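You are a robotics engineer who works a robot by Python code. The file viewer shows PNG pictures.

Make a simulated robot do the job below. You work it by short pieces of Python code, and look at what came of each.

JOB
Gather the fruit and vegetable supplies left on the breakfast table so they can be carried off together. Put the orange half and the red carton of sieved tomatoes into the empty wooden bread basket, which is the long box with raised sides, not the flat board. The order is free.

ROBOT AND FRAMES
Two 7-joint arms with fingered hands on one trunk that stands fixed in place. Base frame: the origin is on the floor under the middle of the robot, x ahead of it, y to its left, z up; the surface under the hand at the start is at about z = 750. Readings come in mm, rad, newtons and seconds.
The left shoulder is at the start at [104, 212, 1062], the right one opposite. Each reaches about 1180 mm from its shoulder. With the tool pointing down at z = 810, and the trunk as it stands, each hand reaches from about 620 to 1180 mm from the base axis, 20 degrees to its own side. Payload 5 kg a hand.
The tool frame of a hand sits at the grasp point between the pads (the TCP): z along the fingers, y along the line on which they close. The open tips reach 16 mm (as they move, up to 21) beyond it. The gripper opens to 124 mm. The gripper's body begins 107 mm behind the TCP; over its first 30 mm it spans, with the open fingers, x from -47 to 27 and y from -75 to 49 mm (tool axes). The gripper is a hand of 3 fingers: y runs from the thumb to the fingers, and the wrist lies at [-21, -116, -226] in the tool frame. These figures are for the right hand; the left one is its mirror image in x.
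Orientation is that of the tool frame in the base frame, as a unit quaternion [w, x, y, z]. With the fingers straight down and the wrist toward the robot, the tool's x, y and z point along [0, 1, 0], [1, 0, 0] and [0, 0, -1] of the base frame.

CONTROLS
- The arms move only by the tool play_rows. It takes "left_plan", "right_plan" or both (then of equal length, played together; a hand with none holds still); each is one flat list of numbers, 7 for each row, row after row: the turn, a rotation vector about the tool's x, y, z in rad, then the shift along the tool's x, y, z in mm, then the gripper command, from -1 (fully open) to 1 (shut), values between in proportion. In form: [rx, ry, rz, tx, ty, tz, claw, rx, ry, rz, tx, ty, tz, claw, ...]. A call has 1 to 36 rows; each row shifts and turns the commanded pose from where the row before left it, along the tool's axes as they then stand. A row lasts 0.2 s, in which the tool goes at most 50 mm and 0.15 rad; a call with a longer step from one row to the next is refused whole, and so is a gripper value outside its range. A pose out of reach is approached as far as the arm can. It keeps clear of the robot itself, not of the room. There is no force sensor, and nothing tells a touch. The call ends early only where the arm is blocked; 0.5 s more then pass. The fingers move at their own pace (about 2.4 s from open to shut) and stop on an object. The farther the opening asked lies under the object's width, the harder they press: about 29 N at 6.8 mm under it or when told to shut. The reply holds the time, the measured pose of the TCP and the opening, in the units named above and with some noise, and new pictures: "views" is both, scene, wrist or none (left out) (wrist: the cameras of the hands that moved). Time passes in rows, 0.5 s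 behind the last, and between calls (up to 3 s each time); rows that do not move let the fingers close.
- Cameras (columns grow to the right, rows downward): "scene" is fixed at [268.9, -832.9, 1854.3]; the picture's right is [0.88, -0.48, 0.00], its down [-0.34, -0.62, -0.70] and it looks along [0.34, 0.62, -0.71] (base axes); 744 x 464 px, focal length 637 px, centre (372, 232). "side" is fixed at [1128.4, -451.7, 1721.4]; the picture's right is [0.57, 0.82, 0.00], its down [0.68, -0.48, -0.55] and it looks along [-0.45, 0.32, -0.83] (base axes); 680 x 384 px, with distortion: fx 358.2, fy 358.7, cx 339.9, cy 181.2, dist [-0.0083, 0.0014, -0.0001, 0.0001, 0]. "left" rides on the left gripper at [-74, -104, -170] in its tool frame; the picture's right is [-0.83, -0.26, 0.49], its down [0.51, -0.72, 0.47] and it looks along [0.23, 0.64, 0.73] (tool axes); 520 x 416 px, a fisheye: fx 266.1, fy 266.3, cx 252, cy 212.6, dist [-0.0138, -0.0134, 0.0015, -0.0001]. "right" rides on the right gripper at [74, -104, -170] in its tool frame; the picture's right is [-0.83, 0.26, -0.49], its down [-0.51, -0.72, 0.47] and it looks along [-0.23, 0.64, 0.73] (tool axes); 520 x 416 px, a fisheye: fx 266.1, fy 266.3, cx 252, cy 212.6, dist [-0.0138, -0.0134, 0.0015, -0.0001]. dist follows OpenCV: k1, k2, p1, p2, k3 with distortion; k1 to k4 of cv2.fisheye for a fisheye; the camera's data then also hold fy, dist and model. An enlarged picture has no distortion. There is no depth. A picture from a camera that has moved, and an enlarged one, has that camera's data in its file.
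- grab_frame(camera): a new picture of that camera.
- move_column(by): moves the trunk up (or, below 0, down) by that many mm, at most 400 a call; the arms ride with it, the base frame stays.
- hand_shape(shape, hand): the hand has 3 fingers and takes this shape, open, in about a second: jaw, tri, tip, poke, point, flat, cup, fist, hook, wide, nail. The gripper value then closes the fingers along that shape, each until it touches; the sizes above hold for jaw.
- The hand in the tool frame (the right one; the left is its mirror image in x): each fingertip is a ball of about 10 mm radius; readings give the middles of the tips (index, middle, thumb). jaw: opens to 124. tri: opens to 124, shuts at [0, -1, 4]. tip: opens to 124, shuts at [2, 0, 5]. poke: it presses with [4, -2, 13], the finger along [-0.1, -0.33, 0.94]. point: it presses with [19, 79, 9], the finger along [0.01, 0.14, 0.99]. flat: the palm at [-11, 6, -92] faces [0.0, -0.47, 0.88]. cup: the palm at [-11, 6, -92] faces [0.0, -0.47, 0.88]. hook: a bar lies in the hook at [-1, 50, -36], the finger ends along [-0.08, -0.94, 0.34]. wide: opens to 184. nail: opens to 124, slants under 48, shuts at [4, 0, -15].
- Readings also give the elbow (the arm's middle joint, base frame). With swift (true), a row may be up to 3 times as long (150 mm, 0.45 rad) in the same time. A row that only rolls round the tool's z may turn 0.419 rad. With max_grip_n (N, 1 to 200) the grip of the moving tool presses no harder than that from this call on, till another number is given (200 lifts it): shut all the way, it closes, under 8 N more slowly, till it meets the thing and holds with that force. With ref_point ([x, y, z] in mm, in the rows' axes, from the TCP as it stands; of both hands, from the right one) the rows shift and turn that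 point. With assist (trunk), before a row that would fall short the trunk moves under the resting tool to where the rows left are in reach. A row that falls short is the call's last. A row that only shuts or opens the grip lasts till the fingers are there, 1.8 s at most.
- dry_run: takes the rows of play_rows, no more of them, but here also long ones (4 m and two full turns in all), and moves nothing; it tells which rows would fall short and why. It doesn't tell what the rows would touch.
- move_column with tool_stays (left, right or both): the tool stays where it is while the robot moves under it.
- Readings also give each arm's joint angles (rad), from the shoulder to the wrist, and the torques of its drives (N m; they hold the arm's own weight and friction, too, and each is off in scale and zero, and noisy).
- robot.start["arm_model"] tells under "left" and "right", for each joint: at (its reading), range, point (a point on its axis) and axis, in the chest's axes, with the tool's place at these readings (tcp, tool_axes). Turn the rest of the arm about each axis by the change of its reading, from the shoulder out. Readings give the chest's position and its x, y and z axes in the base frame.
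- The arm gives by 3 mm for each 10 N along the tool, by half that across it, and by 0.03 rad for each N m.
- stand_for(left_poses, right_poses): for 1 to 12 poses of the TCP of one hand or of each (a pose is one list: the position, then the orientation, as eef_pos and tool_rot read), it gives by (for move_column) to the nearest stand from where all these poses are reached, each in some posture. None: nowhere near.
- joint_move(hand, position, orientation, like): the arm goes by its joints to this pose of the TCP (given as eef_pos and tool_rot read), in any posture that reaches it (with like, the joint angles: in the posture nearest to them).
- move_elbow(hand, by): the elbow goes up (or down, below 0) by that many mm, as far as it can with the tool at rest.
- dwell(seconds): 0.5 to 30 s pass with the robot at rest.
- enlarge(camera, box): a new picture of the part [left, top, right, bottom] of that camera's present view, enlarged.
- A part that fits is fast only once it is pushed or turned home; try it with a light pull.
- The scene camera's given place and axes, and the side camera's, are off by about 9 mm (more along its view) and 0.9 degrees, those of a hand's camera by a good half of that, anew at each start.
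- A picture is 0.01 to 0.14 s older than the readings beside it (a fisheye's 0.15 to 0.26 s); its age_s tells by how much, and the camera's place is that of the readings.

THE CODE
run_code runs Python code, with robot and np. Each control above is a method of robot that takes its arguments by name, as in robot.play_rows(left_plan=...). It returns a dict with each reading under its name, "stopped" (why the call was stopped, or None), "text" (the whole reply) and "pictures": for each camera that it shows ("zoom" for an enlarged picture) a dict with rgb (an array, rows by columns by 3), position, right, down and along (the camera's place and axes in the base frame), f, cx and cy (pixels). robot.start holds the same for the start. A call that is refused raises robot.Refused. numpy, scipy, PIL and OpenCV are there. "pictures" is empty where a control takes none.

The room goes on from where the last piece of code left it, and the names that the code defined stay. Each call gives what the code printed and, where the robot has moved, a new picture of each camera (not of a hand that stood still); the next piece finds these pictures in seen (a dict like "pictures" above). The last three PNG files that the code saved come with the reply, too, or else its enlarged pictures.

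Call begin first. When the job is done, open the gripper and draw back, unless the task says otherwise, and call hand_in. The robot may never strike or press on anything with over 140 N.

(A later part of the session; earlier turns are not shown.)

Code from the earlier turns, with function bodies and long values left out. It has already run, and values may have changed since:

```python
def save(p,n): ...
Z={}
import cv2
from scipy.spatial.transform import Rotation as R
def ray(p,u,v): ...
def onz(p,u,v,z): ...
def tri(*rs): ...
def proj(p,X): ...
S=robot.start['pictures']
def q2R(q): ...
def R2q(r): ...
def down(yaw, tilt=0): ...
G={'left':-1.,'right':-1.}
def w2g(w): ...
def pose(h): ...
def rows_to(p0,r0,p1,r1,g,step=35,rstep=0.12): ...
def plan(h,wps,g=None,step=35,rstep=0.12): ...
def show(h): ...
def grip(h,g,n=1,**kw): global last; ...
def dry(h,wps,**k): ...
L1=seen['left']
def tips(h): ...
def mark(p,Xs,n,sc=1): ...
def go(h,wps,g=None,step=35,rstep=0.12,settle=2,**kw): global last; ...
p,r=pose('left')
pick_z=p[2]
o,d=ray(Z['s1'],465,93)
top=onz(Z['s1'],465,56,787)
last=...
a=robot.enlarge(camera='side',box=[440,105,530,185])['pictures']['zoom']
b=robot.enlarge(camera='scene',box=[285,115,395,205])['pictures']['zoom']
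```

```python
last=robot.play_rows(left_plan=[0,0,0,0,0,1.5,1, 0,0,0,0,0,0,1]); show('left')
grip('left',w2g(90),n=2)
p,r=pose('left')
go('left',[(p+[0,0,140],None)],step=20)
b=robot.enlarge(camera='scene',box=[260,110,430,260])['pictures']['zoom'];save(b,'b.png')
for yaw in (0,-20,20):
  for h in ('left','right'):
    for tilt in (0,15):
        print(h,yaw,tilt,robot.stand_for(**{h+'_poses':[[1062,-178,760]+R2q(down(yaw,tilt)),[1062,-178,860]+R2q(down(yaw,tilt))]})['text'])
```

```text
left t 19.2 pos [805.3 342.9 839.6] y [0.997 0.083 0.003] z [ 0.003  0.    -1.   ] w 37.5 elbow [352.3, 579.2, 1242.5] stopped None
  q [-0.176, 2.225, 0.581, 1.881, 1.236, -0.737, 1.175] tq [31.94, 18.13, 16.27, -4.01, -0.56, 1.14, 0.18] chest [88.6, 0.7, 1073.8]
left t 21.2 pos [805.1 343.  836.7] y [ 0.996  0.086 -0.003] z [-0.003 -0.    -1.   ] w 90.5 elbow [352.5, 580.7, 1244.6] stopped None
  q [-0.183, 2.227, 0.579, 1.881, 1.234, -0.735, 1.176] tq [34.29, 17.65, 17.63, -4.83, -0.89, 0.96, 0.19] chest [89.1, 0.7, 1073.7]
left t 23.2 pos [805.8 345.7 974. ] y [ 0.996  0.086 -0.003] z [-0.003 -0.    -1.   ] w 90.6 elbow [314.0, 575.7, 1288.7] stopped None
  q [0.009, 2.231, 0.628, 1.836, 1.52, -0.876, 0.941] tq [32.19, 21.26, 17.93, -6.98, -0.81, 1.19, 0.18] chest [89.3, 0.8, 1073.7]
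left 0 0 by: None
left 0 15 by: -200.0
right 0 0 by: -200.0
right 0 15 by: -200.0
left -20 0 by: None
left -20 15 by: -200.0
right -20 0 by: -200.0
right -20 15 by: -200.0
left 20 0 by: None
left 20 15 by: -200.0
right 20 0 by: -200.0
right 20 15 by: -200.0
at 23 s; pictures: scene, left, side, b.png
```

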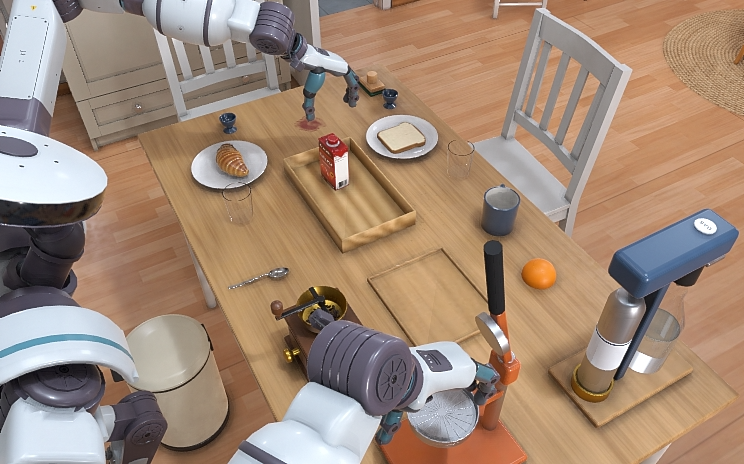

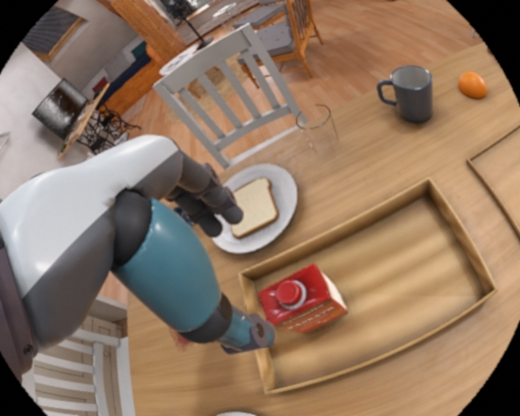

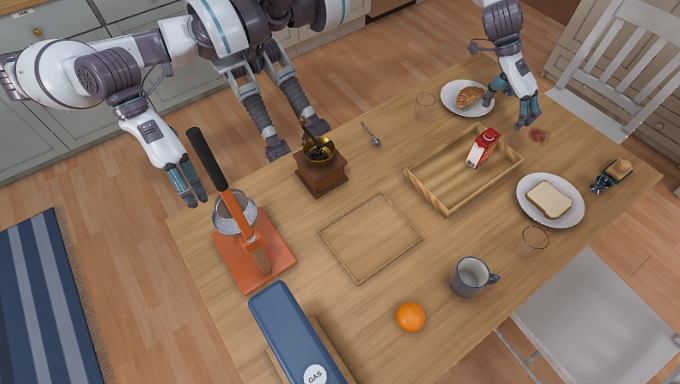

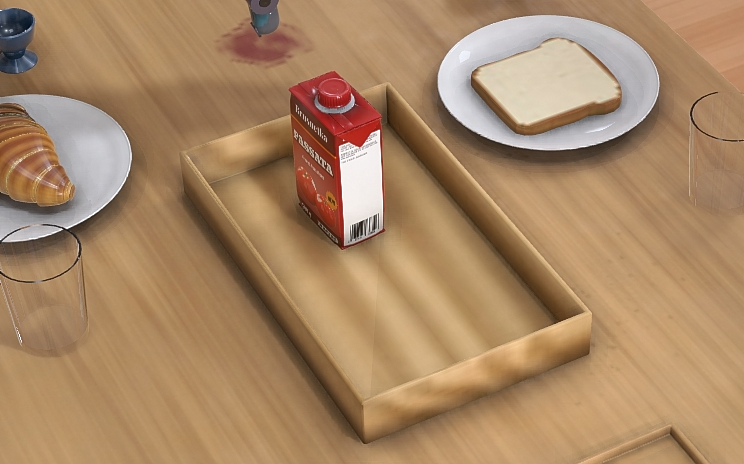

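```python
O=np.array([1062,-179,760.])
print('R'); dry('right',[([500,-400,1080],None),([500,-200,1080],None),([1000,-180,1000],down(10)),(O+[0,0,100],None),(O,None)],step=50,rstep=0.15)
for tilt in (0,10,15,20,25):
    print('L',tilt); dry('left',[([850,100,1000],down(-15,tilt)),(O+[0,0,150],down(-23,tilt)),(O,None)],step=50,rstep=0.15)
print(last['text'])
```

```text
R
every row is in reach
right fingertips at the last pose, as now bent (base frame): [[1130.0, -158.0, 756.0], [1135.0, -182.0, 755.0], [991.0, -191.0, 758.0]]
L 0
left hand would fall short: row 8, 9, 10, 11, 12, 13, 14 (row 8: joint 2 at its end (1 is at the shoulder); short by 22.0 mm and 0.0 rad; another posture of the arm reaches the last pose; with assist the robot looks for a place from which the rows are in reach)
left fingertips at the last pose, as now bent (base frame): [[1110.0, -209.0, 757.0], [1118.0, -188.0, 757.0], [1010.0, -159.0, 758.0]]
L 10
left hand would fall short: row 9, 10, 11, 12, 13, 14 (row 9: joint 2 at its end (1 is at the shoulder); short by 31.0 mm and 0.017 rad; another posture of the arm reaches the last pose; with assist the robot looks for a place from which the rows are in reach)
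left fingertips at the last pose, as now bent (base frame): [[1109.0, -209.0, 767.0], [1117.0, -188.0, 767.0], [1011.0, -160.0, 748.0]]
L 15
left hand would fall short: row 9, 10, 11, 12, 13, 14 (row 9: joint 2 at its end (1 is at the shoulder); short by 16.0 mm and 0.0 rad; another posture of the arm reaches the last pose; with assist the robot looks for a place from which the rows are in reach)
left fingertips at the last pose, as now bent (base frame): [[1109.0, -209.0, 771.0], [1117.0, -188.0, 771.0], [1013.0, -160.0, 743.0]]
L 20
left hand would fall short: row 10, 11, 12, 13, 14, 17 (row 10: joint 2 at its end (1 is at the shoulder); short by 45.0 mm and 0.017 rad; another posture of the arm reaches the last pose; with assist the robot looks for a place from which the rows are in reach)
left fingertips at the last pose, as now bent (base frame): [[1108.0, -209.0, 776.0], [1116.0, -187.0, 776.0], [1015.0, -161.0, 739.0]]
L 25
left hand would fall short: row 10, 11, 12, 13, 14, 17 (row 10: joint 2 at its end (1 is at the shoulder); short by 32.0 mm and 0.017 rad; another posture of the arm reaches the last pose; with assist the robot looks for a place from which the rows are in reach)
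left fingertips at the last pose, as now bent (base frame): [[1107.0, -208.0, 780.0], [1115.0, -186.0, 780.0], [1017.0, -161.0, 734.0]]
t: 23.2
left_eef_pos: [805.8, 345.7, 974.0]
left_tool_rot: [-0.001, 0.676, 0.737, -0.001]
left_grip_width: 90.6
left_shape: jaw
left_fingertips: [[-7.4, 55.3, 5.6], [15.0, 54.3, 5.4], [0.1, -55.7, 4.1]]
left_joint angles: [0.009, 2.231, 0.628, 1.836, 1.52, -0.876, 0.941]
left_joint torques: [32.19, 21.26, 17.93, -6.98, -0.81, 1.19, 0.18]
left_elbow: [314.0, 575.7, 1288.7]
right_eef_pos: [555.3, -471.8, 1052.3]
right_tool_rot: [0.0, 0.707, 0.707, 0.0]
right_grip_width: 123.5
right_shape: jaw
right_fingertips: [[8.9, 71.8, 3.9], [-17.0, 72.8, 5.4], [-0.2, -71.8, 1.4]]
right_joint angles: [1.618, 1.733, -0.483, 2.185, -1.536, 1.351, -2.595]
right_joint torques: [12.85, 23.82, 12.13, -3.59, -0.54, -1.08, -0.13]
right_elbow: [74.4, -687.6, 1120.3]
left joints allow a turn about the tool's z of: [2.793, -2.094]
trunk travel left (down, up): [-250.0, 313.0]
chest position: [89.3, 0.8, 1073.7]
chest axes: [[0.7938, -0.0001, -0.6082], [0.0, 1.0, -0.0001], [0.6082, 0.0001, 0.7938]]
at 23 s; pictures: scene, side
```

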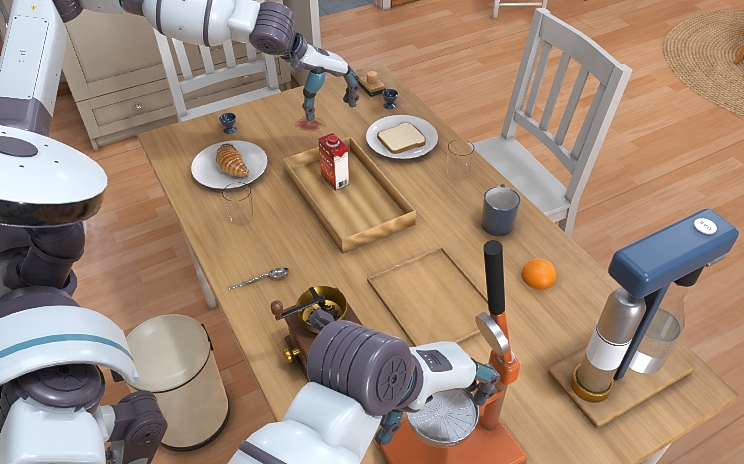

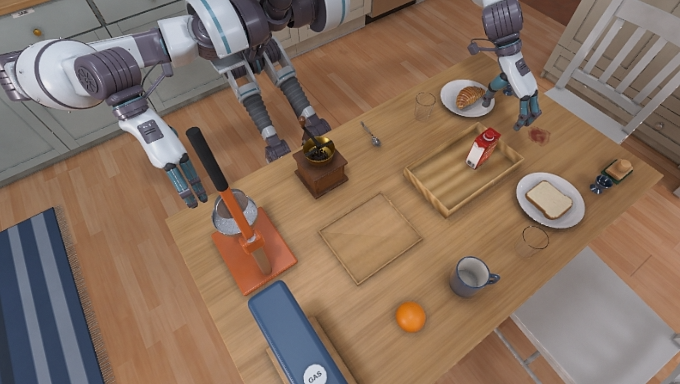

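```python
from scipy.optimize import least_squares
AM=robot.start['arm_model']
def fk(h,q,st=None):
    st=st or last
    m=AM[h]; Rc=np.array(st['chest axes']).T; pc=np.array(st['chest position'])
    Rm=np.eye(3); t=np.zeros(3); P=[]
    for i in range(7):
        pt=np.array(m['point'][i]); ax=np.array(m['axis'][i]); ax=ax/np.linalg.norm(ax)
        P.append(pc+Rc@(Rm@pt+t))
        Ri=R.from_rotvec(ax*(q[i]-m['at'][i])).as_matrix()
        t=t+Rm@(pt-Ri@pt); Rm=Rm@Ri
    return pc+Rc@(Rm@np.array(m['tcp'])+t), R.from_matrix(Rc@Rm@np.array(m['tool_axes']).T), np.array(P)
for h in ('left','right'):
    p,r,P=fk(h,last[h+'_joint angles']); print(h,p.round(1),R2q(r),P.round(0).tolist())
def ik(h,p,r,q0,w=0.5,st=None):
    rg=np.array(AM[h]['range'])
    def f(q):
        a,b,_=fk(h,q,st); return np.r_[a-p,300*(b*r.inv()).as_rotvec(),w*(q-q0)]
    s=least_squares(f,np.clip(q0,rg[:,0]+.021,rg[:,1]-.021),bounds=(rg[:,0]+.02,rg[:,1]-.02))
    return s.x,np.linalg.norm(s.fun[:6])
rng=np.random.default_rng(0)
for h,yaw in (('right',0),('left',-23)):
    rg=np.array(AM[h]['range']); out=[]
    for i in range(40):
        q,e=ik(h,O,down(yaw),rng.uniform(rg[:,0],rg[:,1]))
        if e<2: out.append((fk(h,q)[2][3].round(0).tolist(),q.round(2).tolist(),fk(h,q)[2][5].round(0).tolist()))
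    print(h)
    for o in sorted(out,key=lambda o:o[0][1]): print(o)
a=robot.enlarge(camera='side',box=[150,110,370,384])['pictures']['zoom'];save(a,'a.png')
b=robot.enlarge(camera='scene',box=[370,200,744,464])['pictures']['zoom'];save(b,'b.png')
```

```text
left [805.  345.1 976.2] [np.float64(-0.0004368022768976822), np.float64(0.6762923630873453), np.float64(0.736633174120046), np.float64(-0.00012497732351589256)] [[105.0, 129.0, 1062.0], [105.0, 212.0, 1062.0], [158.0, 326.0, 1132.0], [315.0, 577.0, 1292.0], [449.0, 523.0, 1274.0], [688.0, 356.0, 1202.0], [721.0, 359.0, 1158.0]]
right [ 555.5 -470.9 1054.2] [np.float64(0.0003624386577474256), np.float64(0.70710285587692), np.float64(0.7071106075332672), np.float64(9.253570631061359e-05)] [[105.0, -127.0, 1062.0], [105.0, -211.0, 1062.0], [86.0, -353.0, 1075.0], [73.0, -686.0, 1122.0], [200.0, -645.0, 1181.0], [440.0, -492.0, 1280.0], [473.0, -492.0, 1236.0]]
right
([549.0, -391.0, 1036.0], [2.18, 0.46, -1.66, 0.99, -1.94, 0.91, -2.46], [946.0, -200.0, 986.0])
([551.0, -389.0, 1050.0], [2.21, 0.45, -1.74, 0.99, 1.26, -0.88, 0.7], [946.0, -200.0, 986.0])
([544.0, -387.0, 982.0], [2.03, 0.45, -1.33, 0.99, 0.99, -1.04, 0.6], [946.0, -200.0, 986.0])
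([551.0, -387.0, 1060.0], [2.24, 0.45, -1.8, 0.99, -1.84, 0.86, -2.43], [946.0, -200.0, 986.0])
([553.0, -380.0, 1084.0], [2.3, 0.43, -1.95, 0.99, 1.4, -0.79, 0.73], [946.0, -200.0, 986.0])
([541.0, -374.0, 943.0], [1.92, 0.41, -1.09, 0.99, -2.31, 1.13, -2.61], [946.0, -200.0, 986.0])
([540.0, -369.0, 933.0], [1.9, 0.4, -1.03, 0.99, 0.79, -1.15, 0.51], [946.0, -200.0, 986.0])
([537.0, -347.0, 902.0], [1.82, 0.34, -0.81, 0.99, 0.64, -1.22, 0.42], [946.0, -200.0, 986.0])
([536.0, -343.0, 897.0], [1.81, 0.33, -0.78, 0.99, 0.62, -1.23, 0.41], [946.0, -200.0, 986.0])
([535.0, -327.0, 881.0], [1.77, 0.29, -0.66, 0.99, 0.53, -1.26, 0.36], [946.0, -200.0, 986.0])
([532.0, -290.0, 857.0], [1.71, 0.2, -0.44, 0.99, -2.79, 1.31, -2.89], [946.0, -200.0, 986.0])
([529.0, -223.0, 837.0], [1.66, 0.03, -0.09, 0.99, 0.06, -1.35, 0.06], [946.0, -200.0, 986.0])
([529.0, -211.0, 837.0], [1.66, 0.0, -0.03, 0.99, 0.01, -1.35, 0.03], [946.0, -200.0, 986.0])
([529.0, -174.0, 839.0], [1.67, -0.09, 0.15, 0.99, -0.14, -1.34, -0.08], [946.0, -200.0, 986.0])
([530.0, -117.0, 859.0], [1.71, -0.23, 0.45, 0.99, -0.38, -1.3, -0.23], [946.0, -200.0, 986.0])
([558.0, -92.0, 1169.0], [2.52, -0.29, 2.55, 0.99, -1.97, -0.5, -0.64], [946.0, -200.0, 986.0])
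([558.0, -92.0, 1168.0], [2.52, -0.29, 2.55, 0.99, 1.18, 0.5, 2.5], [946.0, -200.0, 986.0])
([558.0, -92.0, 1168.0], [2.52, -0.29, 2.55, 0.99, 1.18, 0.5, 2.5], [946.0, -200.0, 986.0])
([554.0, -58.0, 1135.0], [2.44, -0.38, 2.29, 0.99, -1.69, -0.63, -0.7], [946.0, -200.0, 986.0])
([554.0, -58.0, 1135.0], [2.44, -0.38, 2.29, 0.99, 1.45, 0.63, 2.44], [946.0, -200.0, 986.0])
([554.0, -58.0, 1135.0], [2.44, -0.38, 2.29, 0.99, 1.45, 0.63, 2.44], [946.0, -200.0, 986.0])
([554.0, -58.0, 1135.0], [2.44, -0.38, 2.29, 0.99, 1.45, 0.63, 2.44], [946.0, -200.0, 986.0])
([534.0, -58.0, 909.0], [1.83, -0.38, 0.86, 0.99, 2.45, 1.2, 2.72], [946.0, -200.0, 986.0])
([554.0, -58.0, 1135.0], [2.44, -0.38, 2.29, 0.99, 1.45, 0.63, 2.44], [946.0, -200.0, 986.0])
([534.0, -58.0, 909.0], [1.83, -0.38, 0.86, 0.99, -0.69, -1.2, -0.42], [946.0, -200.0, 986.0])
left
([548.0, 39.0, 1001.0], [2.01, -0.38, 0.14, 0.25, -0.17, -0.97, -0.08], [964.0, -114.0, 986.0])
([548.0, 39.0, 1000.0], [2.01, -0.38, 0.13, 0.25, -0.16, -0.97, -0.08], [964.0, -114.0, 986.0])
([549.0, 41.0, 1000.0], [2.01, -0.37, 0.05, 0.25, -0.09, -0.97, -0.07], [964.0, -114.0, 986.0])
([549.0, 41.0, 1000.0], [2.01, -0.37, 0.03, 0.25, -0.07, -0.97, -0.06], [964.0, -114.0, 986.0])
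([549.0, 42.0, 1000.0], [2.01, -0.36, -0.0, 0.25, -0.04, -0.97, -0.06], [964.0, -114.0, 986.0])
([551.0, 45.0, 1000.0], [2.01, -0.34, -0.17, 0.25, 0.11, -0.97, -0.03], [964.0, -114.0, 986.0])
([551.0, 47.0, 1000.0], [2.01, -0.33, -0.27, 0.25, 0.21, -0.97, -0.01], [964.0, -114.0, 986.0])
([552.0, 48.0, 1001.0], [2.01, -0.33, -0.31, 0.25, 0.24, -0.97, -0.01], [964.0, -114.0, 986.0])
([553.0, 51.0, 1001.0], [2.02, -0.31, -0.46, 0.25, 0.38, -0.96, 0.02], [964.0, -114.0, 986.0])
([560.0, 62.0, 1030.0], [2.18, -0.25, -1.95, 0.25, 1.85, -0.8, 0.12], [964.0, -114.0, 986.0])
([560.0, 63.0, 1024.0], [2.15, -0.24, -1.71, 0.25, 1.59, -0.83, 0.13], [964.0, -114.0, 986.0])
([559.0, 63.0, 1018.0], [2.12, -0.24, -1.43, 0.25, 1.32, -0.87, 0.12], [964.0, -114.0, 986.0])
([563.0, 73.0, 1025.0], [2.15, -0.22, -1.7, 0.3, -1.58, 0.83, -2.98], [963.0, -114.0, 985.0])
([563.0, 73.0, 1027.0], [2.16, -0.22, -1.76, 0.3, -1.52, 0.82, -2.98], [962.0, -114.0, 985.0])
([563.0, 73.0, 1027.0], [2.16, -0.22, -1.75, 0.3, -1.53, 0.82, -2.98], [962.0, -114.0, 985.0])
([563.0, 73.0, 1027.0], [2.16, -0.22, -1.74, 0.3, -1.53, 0.82, -2.98], [962.0, -114.0, 985.0])
at 23 s; pictures: a.png, b.png
```

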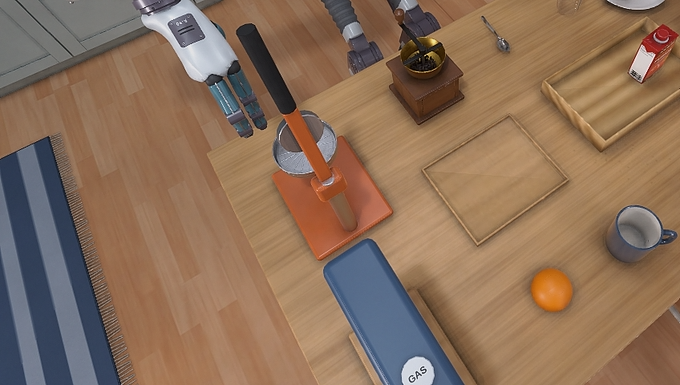

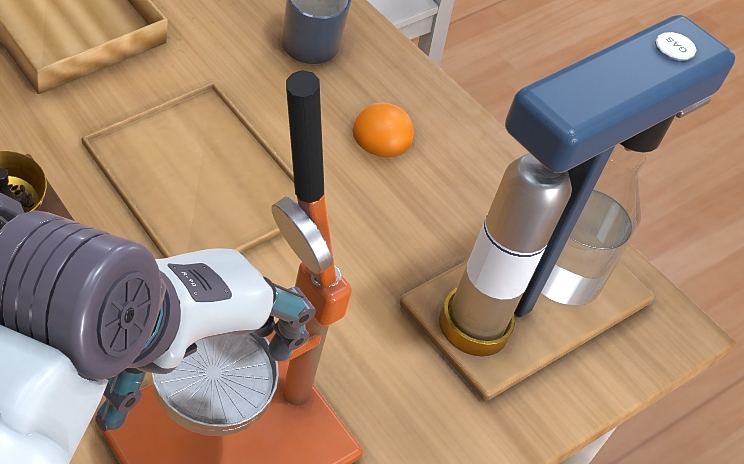

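```python
print('disc',tri(ray(b,302,235),ray(S['right'],261,128)),'hinge',tri(ray(b,322,285),ray(a,328,183)),'bowl',tri(ray(b,215,372),ray(a,304,147),ray(S['right'],184,243)),'top',tri(ray(b,303,81),ray(a,247,32)))
obs=[np.array([671,-429,1280])*t+np.array([715,-429,990])*(1-t) for t in np.linspace(0,1,8)]+[np.array([665,-400,1070])]+[np.array([x,-420,1130]) for x in (900,1000,1100)]
def segd(a,b,p):
    t=np.clip((p-a)@(b-a)/((b-a)@(b-a)),0,1); return np.linalg.norm(a+t*(b-a)-p)
def clear(h,q):
    p,r,P=fk(h,q); 
    return [int(min(segd(x,y,o) for o in obs)) for x,y in ((P[1],P[3]),(P[3],P[5]),(P[5],p))]
def sim(h,wps):
    q=np.array(last[h+'_joint angles']); p,r=pose(h)
    for p1,r1 in wps:
        p1=np.array(p1,float); r1=r if r1 is None else r1
        n=int(np.linalg.norm(p1-p)/40)+2; dr=(r.inv()*r1).as_rotvec(); mc=np.array([9999]*3)
        for i in range(1,n+1):
            q,e=ik(h,p+(p1-p)*i/n,r*R.from_rotvec(dr*i/n),q,w=2); mc=np.minimum(mc,clear(h,q))
        print(p1,q.round(2),'err',round(e,1),'elbow',fk(h,q)[2][3].round(0),'clear',mc); p,r=p1,r1
W=[([495,-472,1070],None),([500,-250,1070],None),([620,-100,1040],down(-10)),([850,-60,1000],down(-25)),([1020,-130,950],down(-40)),([1062,-179,880],down(-45)),(O,None),([1050,-170,930],None),([900,0,960],down(-10)),([805,185,900],down(20)),([805,185,770],None)]
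sim('right',W); dry('right',W,step=100,rstep=0.3)
```

```text
disc (array([ 695.8, -423.4, 1068.5]), [0.5, 0.5]) hinge (array([ 735.6, -423.7,  964.5]), [0.1, 0.1]) bowl (array([ 618.9, -424.9,  908.1]), [2.6, 1.3, 2.0]) top (array([ 666. , -422.4, 1271.7]), [2.2, 2.2])
[ 495. -472. 1070.] [ 1.72  1.91 -0.56  2.26 -1.4   1.28 -2.64] err 0.0 elbow [  -3. -669. 1156.] clear [579 259 148]
[ 500. -250. 1070.] [ 0.81  2.14  0.38  2.48 -1.38  1.08 -2.04] err 0.0 elbow [  96. -606. 1334.] clear [556 290 168]
[ 620. -100. 1040.] [ 0.23  2.55  0.8   2.26 -1.52  1.06 -1.52] err 0.0 elbow [ 295. -458. 1426.] clear [404 315 227]
[ 850.  -60. 1000.] [-0.66  2.55  1.57  1.74 -1.99  1.6  -1.61] err 28.9 elbow [ 508. -450. 1166.] clear [179 145 307]
[1020. -130.  950.] [-0.78  2.55  1.57  1.42 -2.13  1.44 -1.62] err 84.5 elbow [ 518. -450. 1116.] clear [162  87 266]
[1062. -179.  880.] [-0.88  2.55  1.57  1.32 -2.21  1.38 -1.6 ] err 88.8 elbow [ 521. -450. 1078.] clear [152  48 239]
[1062. -179.  760.] [-1.02  2.55  1.57  1.31 -2.31  1.28 -1.54] err 91.2 elbow [ 519. -450. 1019.] clear [152  46 243]
[1050. -170.  930.] [-0.81  2.55  1.57  1.34 -2.16  1.43 -1.61] err 87.9 elbow [ 519. -450. 1104.] clear [152  48 238]
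[900.   0. 960.] [-0.75  2.55  1.57  1.7  -2.05  1.33 -1.82] err 63.1 elbow [ 515. -450. 1132.] clear [159  77 258]
[805. 185. 900.] [-0.86  2.55  1.57  1.92 -2.12  1.   -2.  ] err 128.4 elbow [ 520. -450. 1087.] clear [153 122 355]
[805. 185. 770.] [-1.07  2.55  1.57  1.91 -2.34  0.96 -1.98] err 130.1 elbow [ 516. -450.  997.] clear [152 120 370]
every row is in reach
right fingertips at the last pose, as now bent (base frame): [[868.0, 217.0, 766.0], [877.0, 194.0, 765.0], [737.0, 160.0, 768.0]]
at 23 s; pictures: scene, side
```

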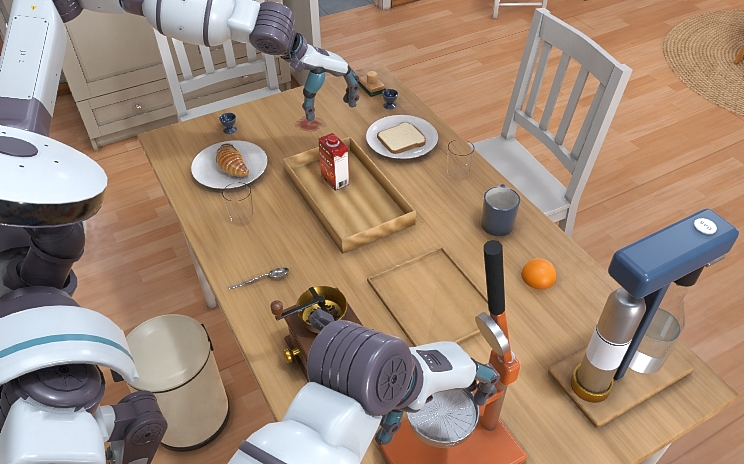

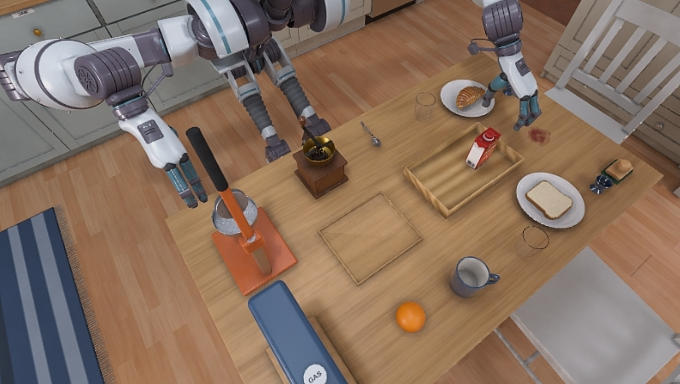

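```python
go('left',[([720,470,1050],down(5)),([620,540,1050],down(10))])
go('right',[([500,-472,1060],None),([505,-360,1060],None)],g=w2g(110),step=25)
print(clear('right',last['right_joint angles']))
```

```text
left t 25.9 pos [ 617.1  538.1 1051.1] y [0.985 0.175 0.004] z [ 0.005 -0.004 -1.   ] w 90.9 elbow [134.5, 687.6, 1071.6] stopped None
  q [0.599, 1.559, 0.562, 2.007, 1.41, -1.497, 0.583] tq [17.4, 37.22, 17.97, -1.1, -0.86, 1.45, 0.13] chest [88.9, 1.1, 1073.8]
right t 28.4 pos [ 506.1 -361.2 1058.8] y [1. 0. 0.] z [ 0.  0. -1.] w 112.8 elbow [153.0, -691.5, 1065.1] stopped None
  q [1.569, 1.508, -0.225, 2.405, -1.578, 1.648, -2.293] tq [16.4, 22.21, 9.82, -4.49, -0.94, -0.95, -0.07] chest [88.2, 0.2, 1073.4]
[537, 285, 165]
at 28 s; pictures: scene, right, left, side
```

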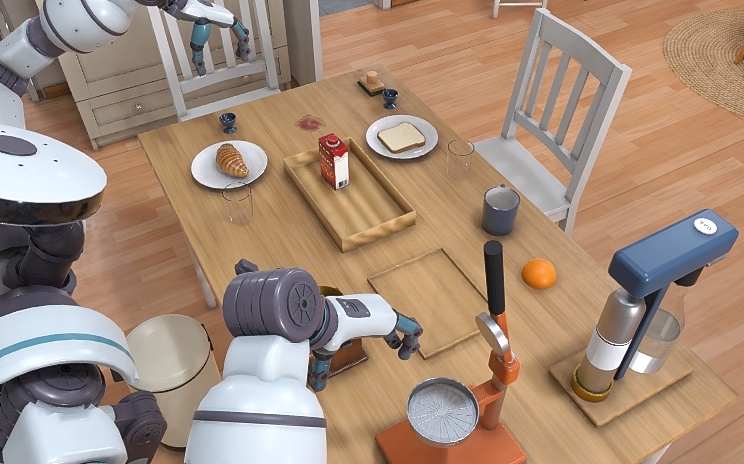

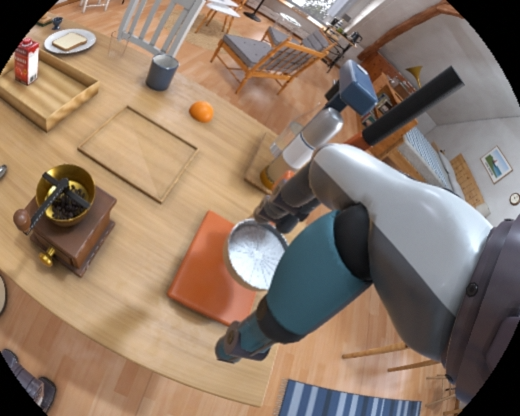

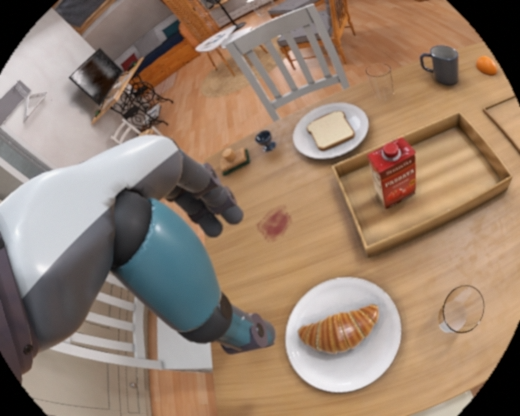

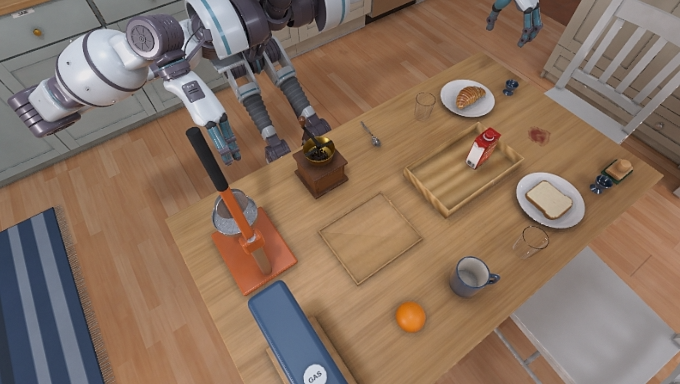

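```python
obs=[np.array([672,-429,1279])*t+np.array([742,-430,971])*(1-t) for t in np.linspace(0,1,10)]+[np.array([702,-400,1075]),np.array([625,-375,920])]+[np.array([x,-420,1130]) for x in (900,1000,1100)]
def staged(h,wps,lim=125,**k):
    for w in wps:
        go(h,[w],settle=1,**k); c=clear(h,last[h+'_joint angles']); print('  clear',c)
        if min(c)<lim or last['stopped']: print('HALT'); return False
    return True
staged('right',[([540,-260,1060],None),([600,-170,1050],None),([680,-100,1040],down(-5)),([760,-70,1020],down(-15))],step=30)
```

```text
right t 29.8 pos [ 541.3 -258.5 1062.7] y [1.    0.    0.001] z [ 0.001 -0.001 -1.   ] w 112.8 elbow [318.6, -639.5, 1060.8] stopped None
  q [2.121, 1.169, -0.745, 2.402, -1.674, 1.847, -2.04] tq [25.41, 1.09, 9.51, -4.11, -1.32, -0.62, -0.28] chest [89.2, -0.0, 1068.5]
  clear [418, 281, 203]
right t 31.3 pos [ 599.4 -170.4 1048.7] y [1. 0. 0.] z [ 0.  0. -1.] w 112.8 elbow [396.9, -590.3, 1097.5] stopped None
  q [2.279, 0.972, -1.052, 2.32, -1.798, 1.798, -1.904] tq [32.56, -2.97, 10.81, -3.38, -1.39, -0.54, -0.11] chest [88.4, -0.4, 1074.1]
  clear [346, 246, 241]
right t 33.4 pos [ 676.7 -102.3 1040.1] y [ 0.997 -0.083  0.001] z [ 0.001  0.001 -1.   ] w 112.8 elbow [466.8, -521.6, 1117.3] stopped None
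  q [2.361, 0.771, -1.218, 2.131, -1.904, 1.789, -1.808] tq [40.27, -4.52, 12.53, -2.5, -1.48, -0.18, -0.06] chest [89.9, 0.5, 1068.3]
  clear [252, 199, 299]
right t 35.6 pos [ 762.4  -69.2 1018.9] y [ 0.965 -0.261 -0.003] z [-0.003  0.    -1.   ] w 112.8 elbow [508.6, -466.1, 1130.7] stopped None
  q [2.389, 0.627, -1.354, 1.908, -1.998, 1.777, -1.707] tq [45.38, -3.52, 13.78, -2.14, -1.34, -0.28, -0.17] chest [89.5, 0.3, 1068.3]
  clear [197, 168, 335]
at 36 s; pictures: scene, right, side
```

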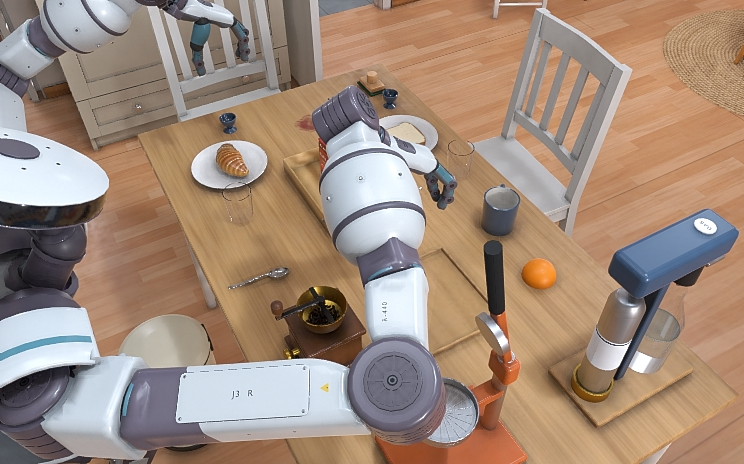

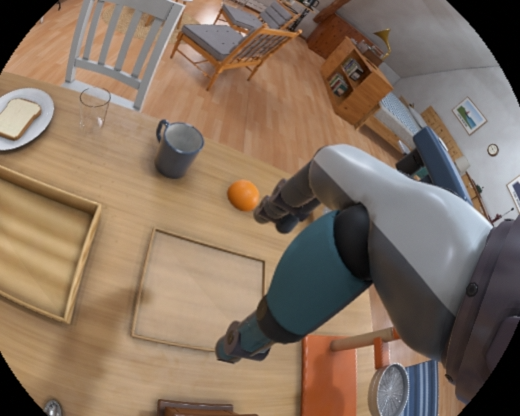

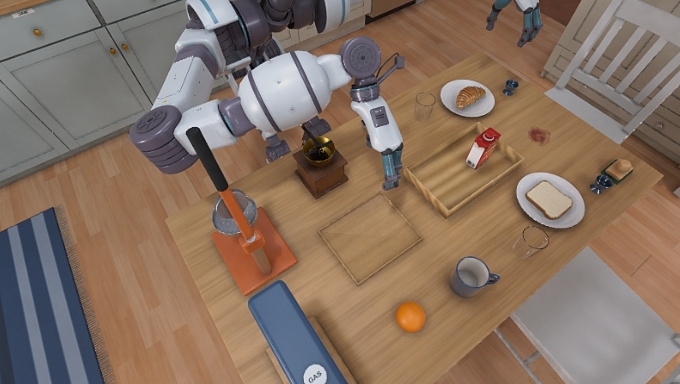

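```python
R1=seen['right']
W=[([850,-50,990],down(-25)),([940,-70,960],down(-35)),([1010,-120,920],down(-42)),([1062,-179,870],down(-45)),(O,None),([1050,-170,900],None),([900,0,930],down(-15)),([805,185,900],down(10)),([805,185,770],None)]
sim('right',W)
print(onz(R1,243,195,760),tri(ray(R1,243,195),ray(S['right'],164,98),ray(L1,446,72)))
print(last['text'])
```

```text
[850. -50. 990.] [ 2.36  0.49 -1.42  1.65 -2.09  1.76 -1.66] err 0.0 elbow [ 539. -406. 1121.] clear [166 155 343]
[940. -70. 960.] [ 2.34  0.39 -1.46  1.35 -2.16  1.71 -1.66] err 0.0 elbow [ 558. -360. 1110.] clear [153 143 378]
[1010. -120.  920.] [ 2.3   0.34 -1.5   1.09 -2.2   1.62 -1.7 ] err 0.0 elbow [ 568. -335. 1092.] clear [149 137 346]
[1062. -179.  870.] [ 2.25  0.3  -1.51  0.86 -2.23  1.49 -1.79] err 0.0 elbow [ 573. -317. 1069.] clear [149 131 305]
[1062. -179.  760.] [ 2.14  0.29 -1.55  0.85 -2.27  1.39 -1.72] err 0.0 elbow [ 572. -315. 1014.] clear [123 121 313]
[1050. -170.  900.] [ 2.28  0.31 -1.51  0.91 -2.21  1.54 -1.77] err 0.0 elbow [ 571. -324. 1083.] clear [132 130 305]
[900.   0. 930.] [ 2.3   0.41 -1.46  1.51 -2.14  1.57 -1.81] err 0.0 elbow [ 558. -367. 1092.] clear [147 127 324]
[805. 185. 900.] [ 2.26  0.22 -1.47  1.6  -2.14  1.45 -1.92] err 0.0 elbow [ 580. -281. 1077.] clear [147 145 438]
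[805. 185. 770.] [ 2.13  0.23 -1.57  1.61 -2.29  1.34 -1.85] err 0.0 elbow [ 577. -283. 1008.] clear [135 135 528]
[1043.50741478 -173.34936249  760.        ] (array([1064.5, -176.6,  752.1]), [11.4, 2.8, 13.7])
t: 35.6
left_eef_pos: [616.9, 538.9, 1050.7]
left_tool_rot: [-0.001, 0.642, 0.767, 0.0]
left_grip_width: 90.9
left_shape: jaw
left_fingertips: [[-7.4, 55.3, 5.6], [15.0, 54.3, 5.4], [0.1, -55.7, 4.1]]
left_joint angles: [0.494, 1.567, 0.675, 2.002, 1.419, -1.501, 0.583]
left_joint torques: [17.5, 36.15, 17.71, -1.44, -0.8, 1.4, 0.15]
left_elbow: [138.4, 689.5, 1073.5]
right_eef_pos: [762.4, -69.2, 1018.9]
right_tool_rot: [-0.001, 0.794, 0.608, -0.001]
right_grip_width: 112.8
right_shape: jaw
right_fingertips: [[8.8, 61.3, 6.7], [-16.4, 64.1, 4.8], [-0.2, -65.9, 3.8]]
right_joint angles: [2.389, 0.627, -1.354, 1.908, -1.998, 1.777, -1.707]
right_joint torques: [45.38, -3.52, 13.78, -2.14, -1.34, -0.28, -0.17]
right_elbow: [508.6, -466.1, 1130.7]
right joints allow a turn about the tool's z of: [5.061, -1.047]
trunk travel left (down, up): [-244.0, 319.0]
chest position: [89.5, 0.3, 1068.3]
chest axes: [[0.7919, 0.0, -0.6107], [-0.0001, 1.0, 0.0], [0.6107, 0.0, 0.7919]]
at 36 s; pictures: none, as the robot has not moved
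```

```python
ok=staged('right',[([850,-40,990],down(-25)),([940,-60,960],down(-35))],step=30,lim=135)
if ok:
    last=robot.move_elbow(hand='right',by=90); show('right'); print(clear('right',last['right_joint angles']))
```

```text
right t 37.2 pos [851.5 -39.8 992. ] y [ 0.906 -0.423  0.005] z [ 0.003 -0.005 -1.   ] w 112.8 elbow [544.9, -398.9, 1121.9] stopped None
  q [2.365, 0.469, -1.421, 1.637, -2.096, 1.766, -1.653] tq [52.05, -0.65, 13.58, -0.98, -1.49, -0.01, -0.05] chest [89.7, 0.6, 1068.2]
  clear [164, 155, 387]
right t 38.8 pos [938.3 -61.2 955.7] y [ 0.82  -0.572 -0.006] z [-0.005  0.004 -1.   ] w 112.8 elbow [561.7, -354.5, 1108.9] stopped None
  q [2.335, 0.377, -1.464, 1.347, -2.15, 1.714, -1.655] tq [56.45, -0.99, 13.09, -0.23, -1.47, -0.23, -0.08] chest [89.6, 0.4, 1068.3]
  clear [152, 145, 387]
right t 40.1 pos [938.3 -60.8 956.2] y [ 0.82  -0.572 -0.004] z [-0.004  0.003 -1.   ] w 112.8 elbow [545.4, -348.6, 1190.5] stopped None
  q [2.538, 0.361, -1.806, 1.344, -1.897, 1.518, -1.56] tq [56.27, -1.27, 12.99, -3.81, -1.42, -0.02, -0.07] chest [88.1, -0.7, 1073.9]
[165, 162, 387]
at 40 s; pictures: scene, right, side
```

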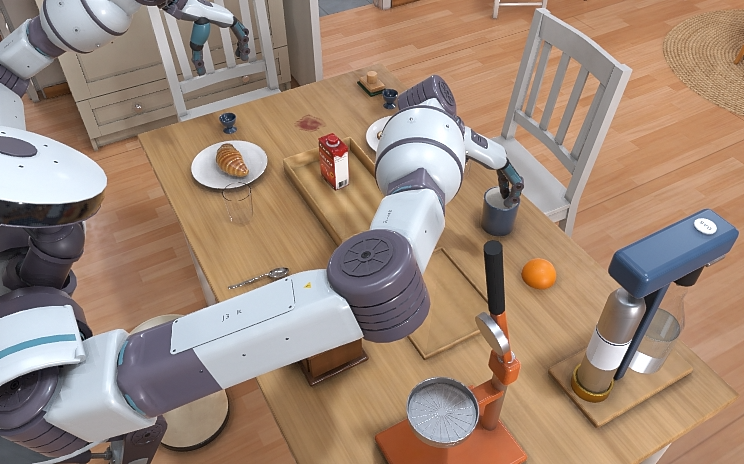

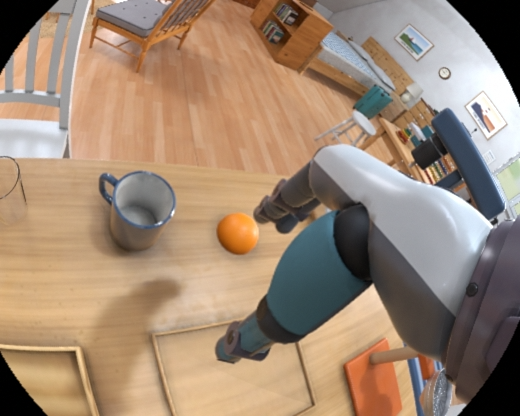

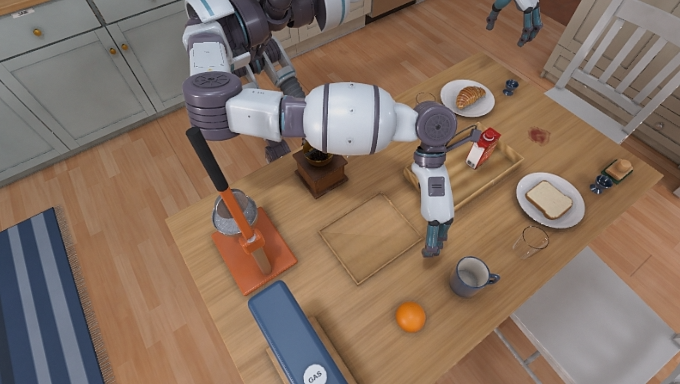

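```python
R2=seen['right']
staged('right',[([1005,-120,925],down(-42)),([1055,-178,870],down(-45))],step=25,g=-1.0,lim=130)
Z['r3']=robot.enlarge(camera='right',box=[130,190,290,350])['pictures']['zoom']
Z['s4']=robot.enlarge(camera='scene',box=[470,170,630,310])['pictures']['zoom']
Z['d4']=robot.enlarge(camera='side',box=[350,240,500,360])['pictures']['zoom']
for k in ('r3','s4','d4'): mark(Z[k],tips('right')+[[1055,-178,755]],k+'.png')
```

```text
right t 41.6 pos [1002.5 -118.4  926.4] y [ 0.744 -0.668  0.   ] z [ 0.  0. -1.] w 122.2 elbow [559.0, -332.0, 1167.7] stopped None
  q [2.471, 0.326, -1.834, 1.117, -1.929, 1.471, -1.609] tq [59.6, -1.71, 11.3, -3.35, -1.4, -0.06, -0.08] chest [87.9, -0.3, 1074.0]
  clear [168, 162, 347]
right t 43.0 pos [1055.8 -177.2  871.2] y [ 0.706 -0.708  0.001] z [-0.001 -0.003 -1.   ] w 122.2 elbow [570.8, -316.2, 1123.8] stopped None
  q [2.381, 0.29, -1.852, 0.883, -1.95, 1.372, -1.7] tq [61.63, -2.82, 10.54, -3.56, -1.34, -0.18, -0.09] chest [87.8, -0.4, 1074.0]
  clear [166, 144, 305]
at 43 s; pictures: scene, right, side, r3.png, s4.png, d4.png
```

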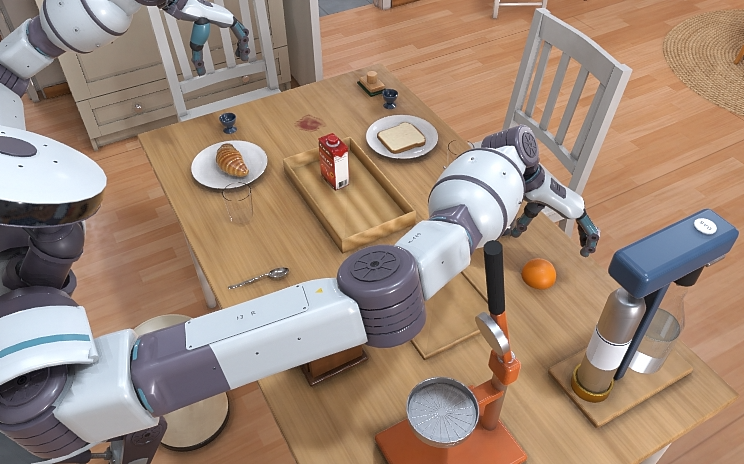

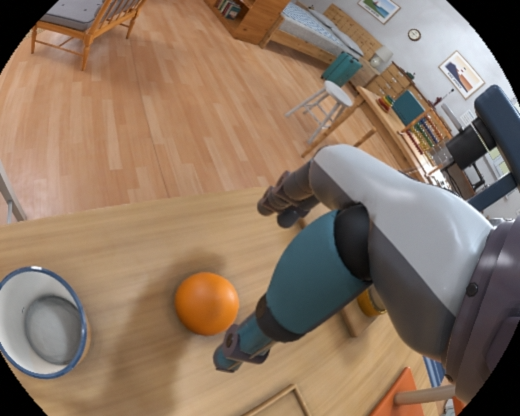

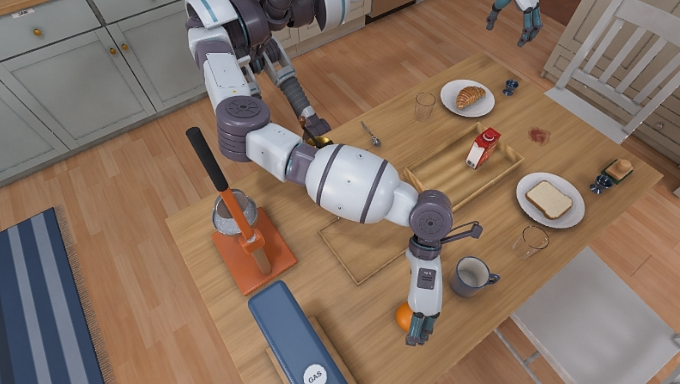

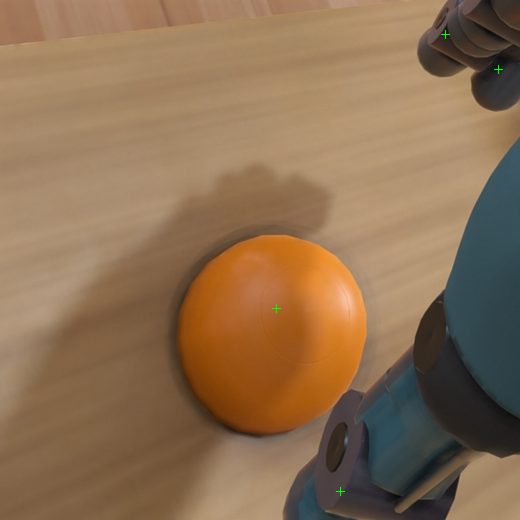

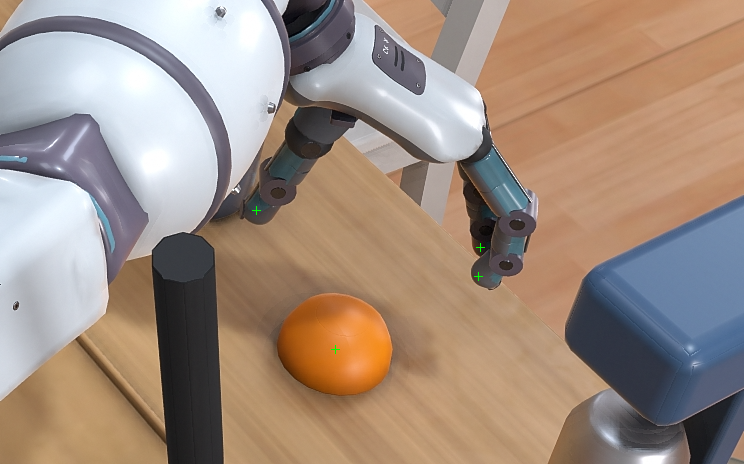

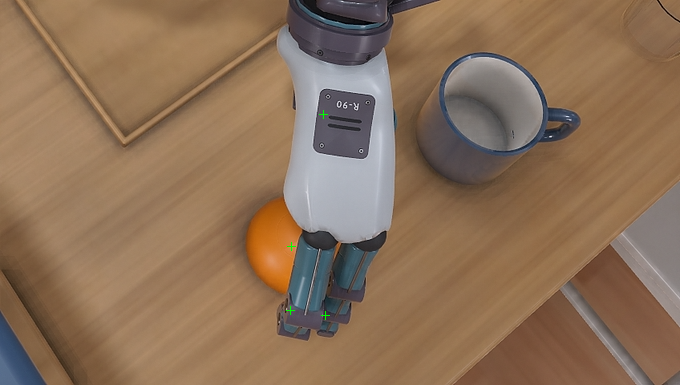

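```python
def outline(p):
    hsv=cv2.cvtColor(np.asarray(p['rgb']).astype(np.uint8),cv2.COLOR_RGB2HSV)
    m=((hsv[...,0]>6)&(hsv[...,0]<22)&(hsv[...,1]>175)&(hsv[...,2]>90)).astype(np.uint8)
    m=cv2.morphologyEx(m,cv2.MORPH_OPEN,np.ones((3,3)))
    cs,_=cv2.findContours(m,cv2.RETR_EXTERNAL,cv2.CHAIN_APPROX_NONE)
    return max(cs,key=cv2.contourArea)[:,0,:].astype(float)+0.5
angs=np.linspace(0,2*np.pi,24,endpoint=False); D=np.c_[np.cos(angs),np.sin(angs)]
def dome(x,y,z,r,h):
    th,ph=np.meshgrid(np.linspace(0,2*np.pi,72),np.linspace(0,np.pi/2,18))
    return np.c_[(x+r*np.cos(ph)*np.cos(th)).ravel(),(y+r*np.cos(ph)*np.sin(th)).ravel(),(z+h*np.sin(ph)).ravel()]
def pj(p,X):
    v=X-p['position']; return np.c_[p['cx']+p['f']*(v@p['right'])/(v@p['along']),p['cy']+p['f']*(v@p['down'])/(v@p['along'])]
def fit(views,z):
    sup=[(outline(p)@D.T).max(0) for p in views]
    def f(x): 
        X=dome(x[0],x[1],z,x[2],x[3]); return np.concatenate([(pj(p,X)@D.T).max(0)-s for p,s in zip(views,sup)])
    s=least_squares(f,[1055,-178,37,37]); return s.x.round(1),np.abs(s.fun).mean().round(1)
for k in ('s2','d1','r3'): print(k,fit([Z[k]],748))
staged('right',[([1053,-174.5,800],down(-45))],step=15,lim=115)
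Z['r4']=robot.enlarge(camera='right',box=[160,170,340,380])['pictures']['zoom']
Z['s5']=robot.enlarge(camera='scene',box=[485,210,615,310])['pictures']['zoom']
Z['d5']=robot.enlarge(camera='side',box=[360,265,470,355])['pictures']['zoom']
for k in ('r4','s5','d5'): mark(Z[k],tips('right'),k+'.png')
```

```text
s2 (array([1057.1, -175.4,   38.3,   42. ]), np.float64(0.4))
d1 (array([1054.5, -175.8,   37.7,   44.6]), np.float64(0.2))
r3 (array([1048.1, -176. ,   37.4,   39. ]), np.float64(0.5))
right t 44.4 pos [1055.9 -176.7  798.7] y [ 0.706 -0.708 -0.001] z [ 0.001  0.003 -1.   ] w 122.2 elbow [571.3, -317.9, 1085.3] stopped None
  q [2.306, 0.293, -1.871, 0.899, -1.988, 1.307, -1.635] tq [62.76, -0.98, 9.76, -2.52, -1.27, -0.13, -0.16] chest [88.5, -0.5, 1073.9]
  clear [154, 134, 330]
at 44 s; pictures: scene, right, side, r4.png, s5.png, d5.png
```

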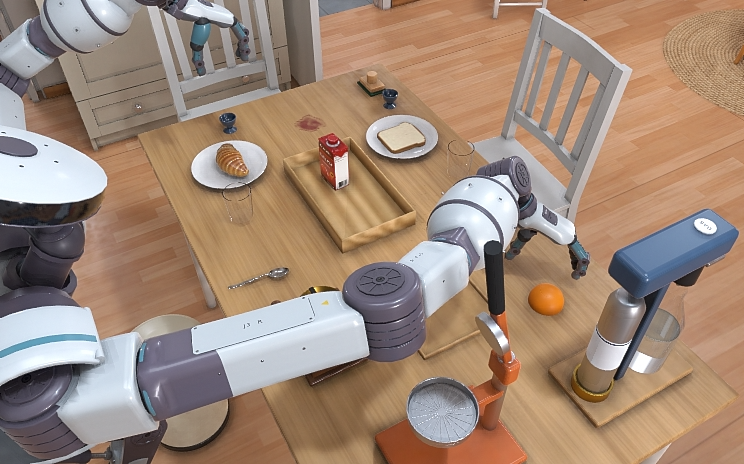

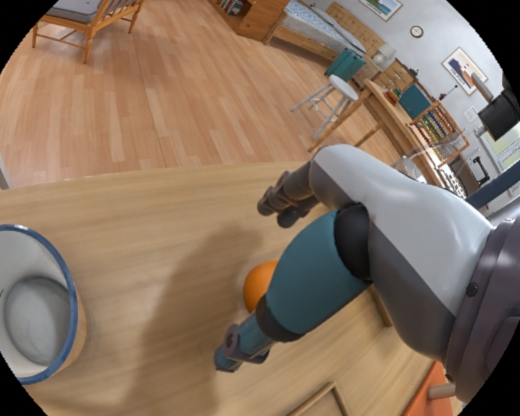

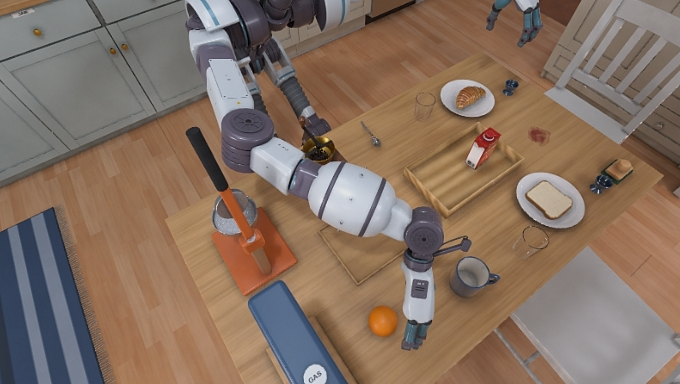

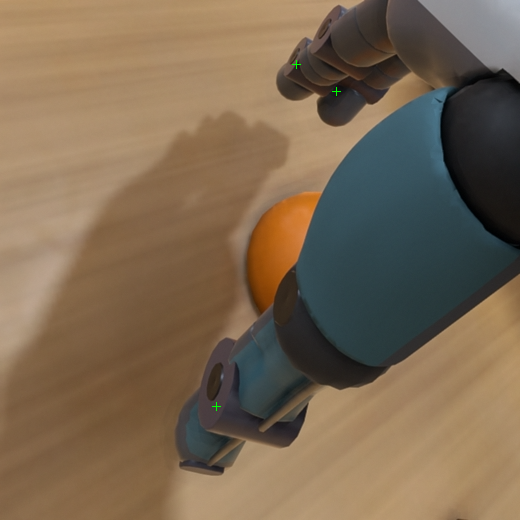

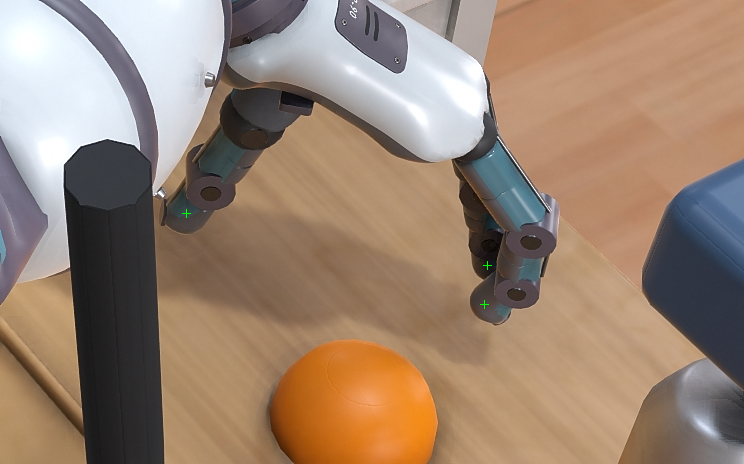

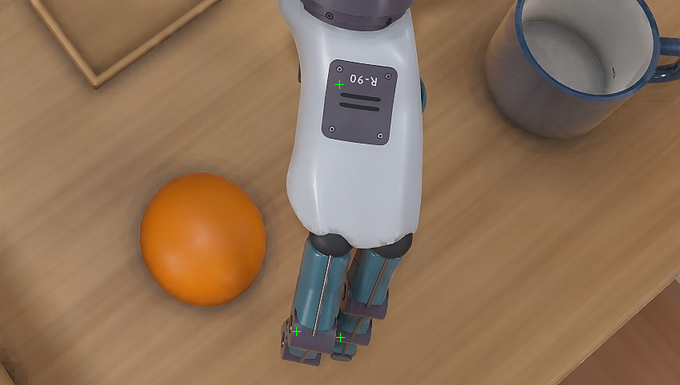

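```python
print('now',fit([Z['d5']],748))
staged('right',[([1053,-175,860],down(-45))],step=20,lim=115)
last=robot.dwell(seconds=1.5)
Z['s6']=robot.enlarge(camera='scene',box=[485,240,615,340])['pictures']['zoom']
Z['d6']=robot.enlarge(camera='side',box=[320,270,440,370])['pictures']['zoom']
Z['r6']=robot.enlarge(camera='right',box=[180,200,340,380])['pictures']['zoom']
for k in ('s6','d6'): print(k,fit([Z[k]],748))
for k in ('s6','d6','r6'): save(Z[k],k+'.png')
```

```text
now (array([1021.5, -240.9,   37.7,   44.5]), np.float64(0.2))
right t 45.8 pos [1052.8 -173.6  859.9] y [ 0.706 -0.708 -0.003] z [ 0.     0.004 -1.   ] w 122.2 elbow [568.0, -322.5, 1121.9] stopped None
  q [2.372, 0.304, -1.848, 0.92, -1.962, 1.368, -1.669] tq [62.94, -2.85, 10.39, -3.43, -1.26, -0.06, -0.2] chest [88.6, -1.1, 1072.8]
  clear [161, 137, 311]
s6 (array([1024.6, -241.5,   38.2,   41.9]), np.float64(0.6))
d6 (array([1021.5, -241. ,   37.7,   44.1]), np.float64(0.2))
at 47 s; pictures: scene, right, side, s6.png, d6.png, r6.png
```

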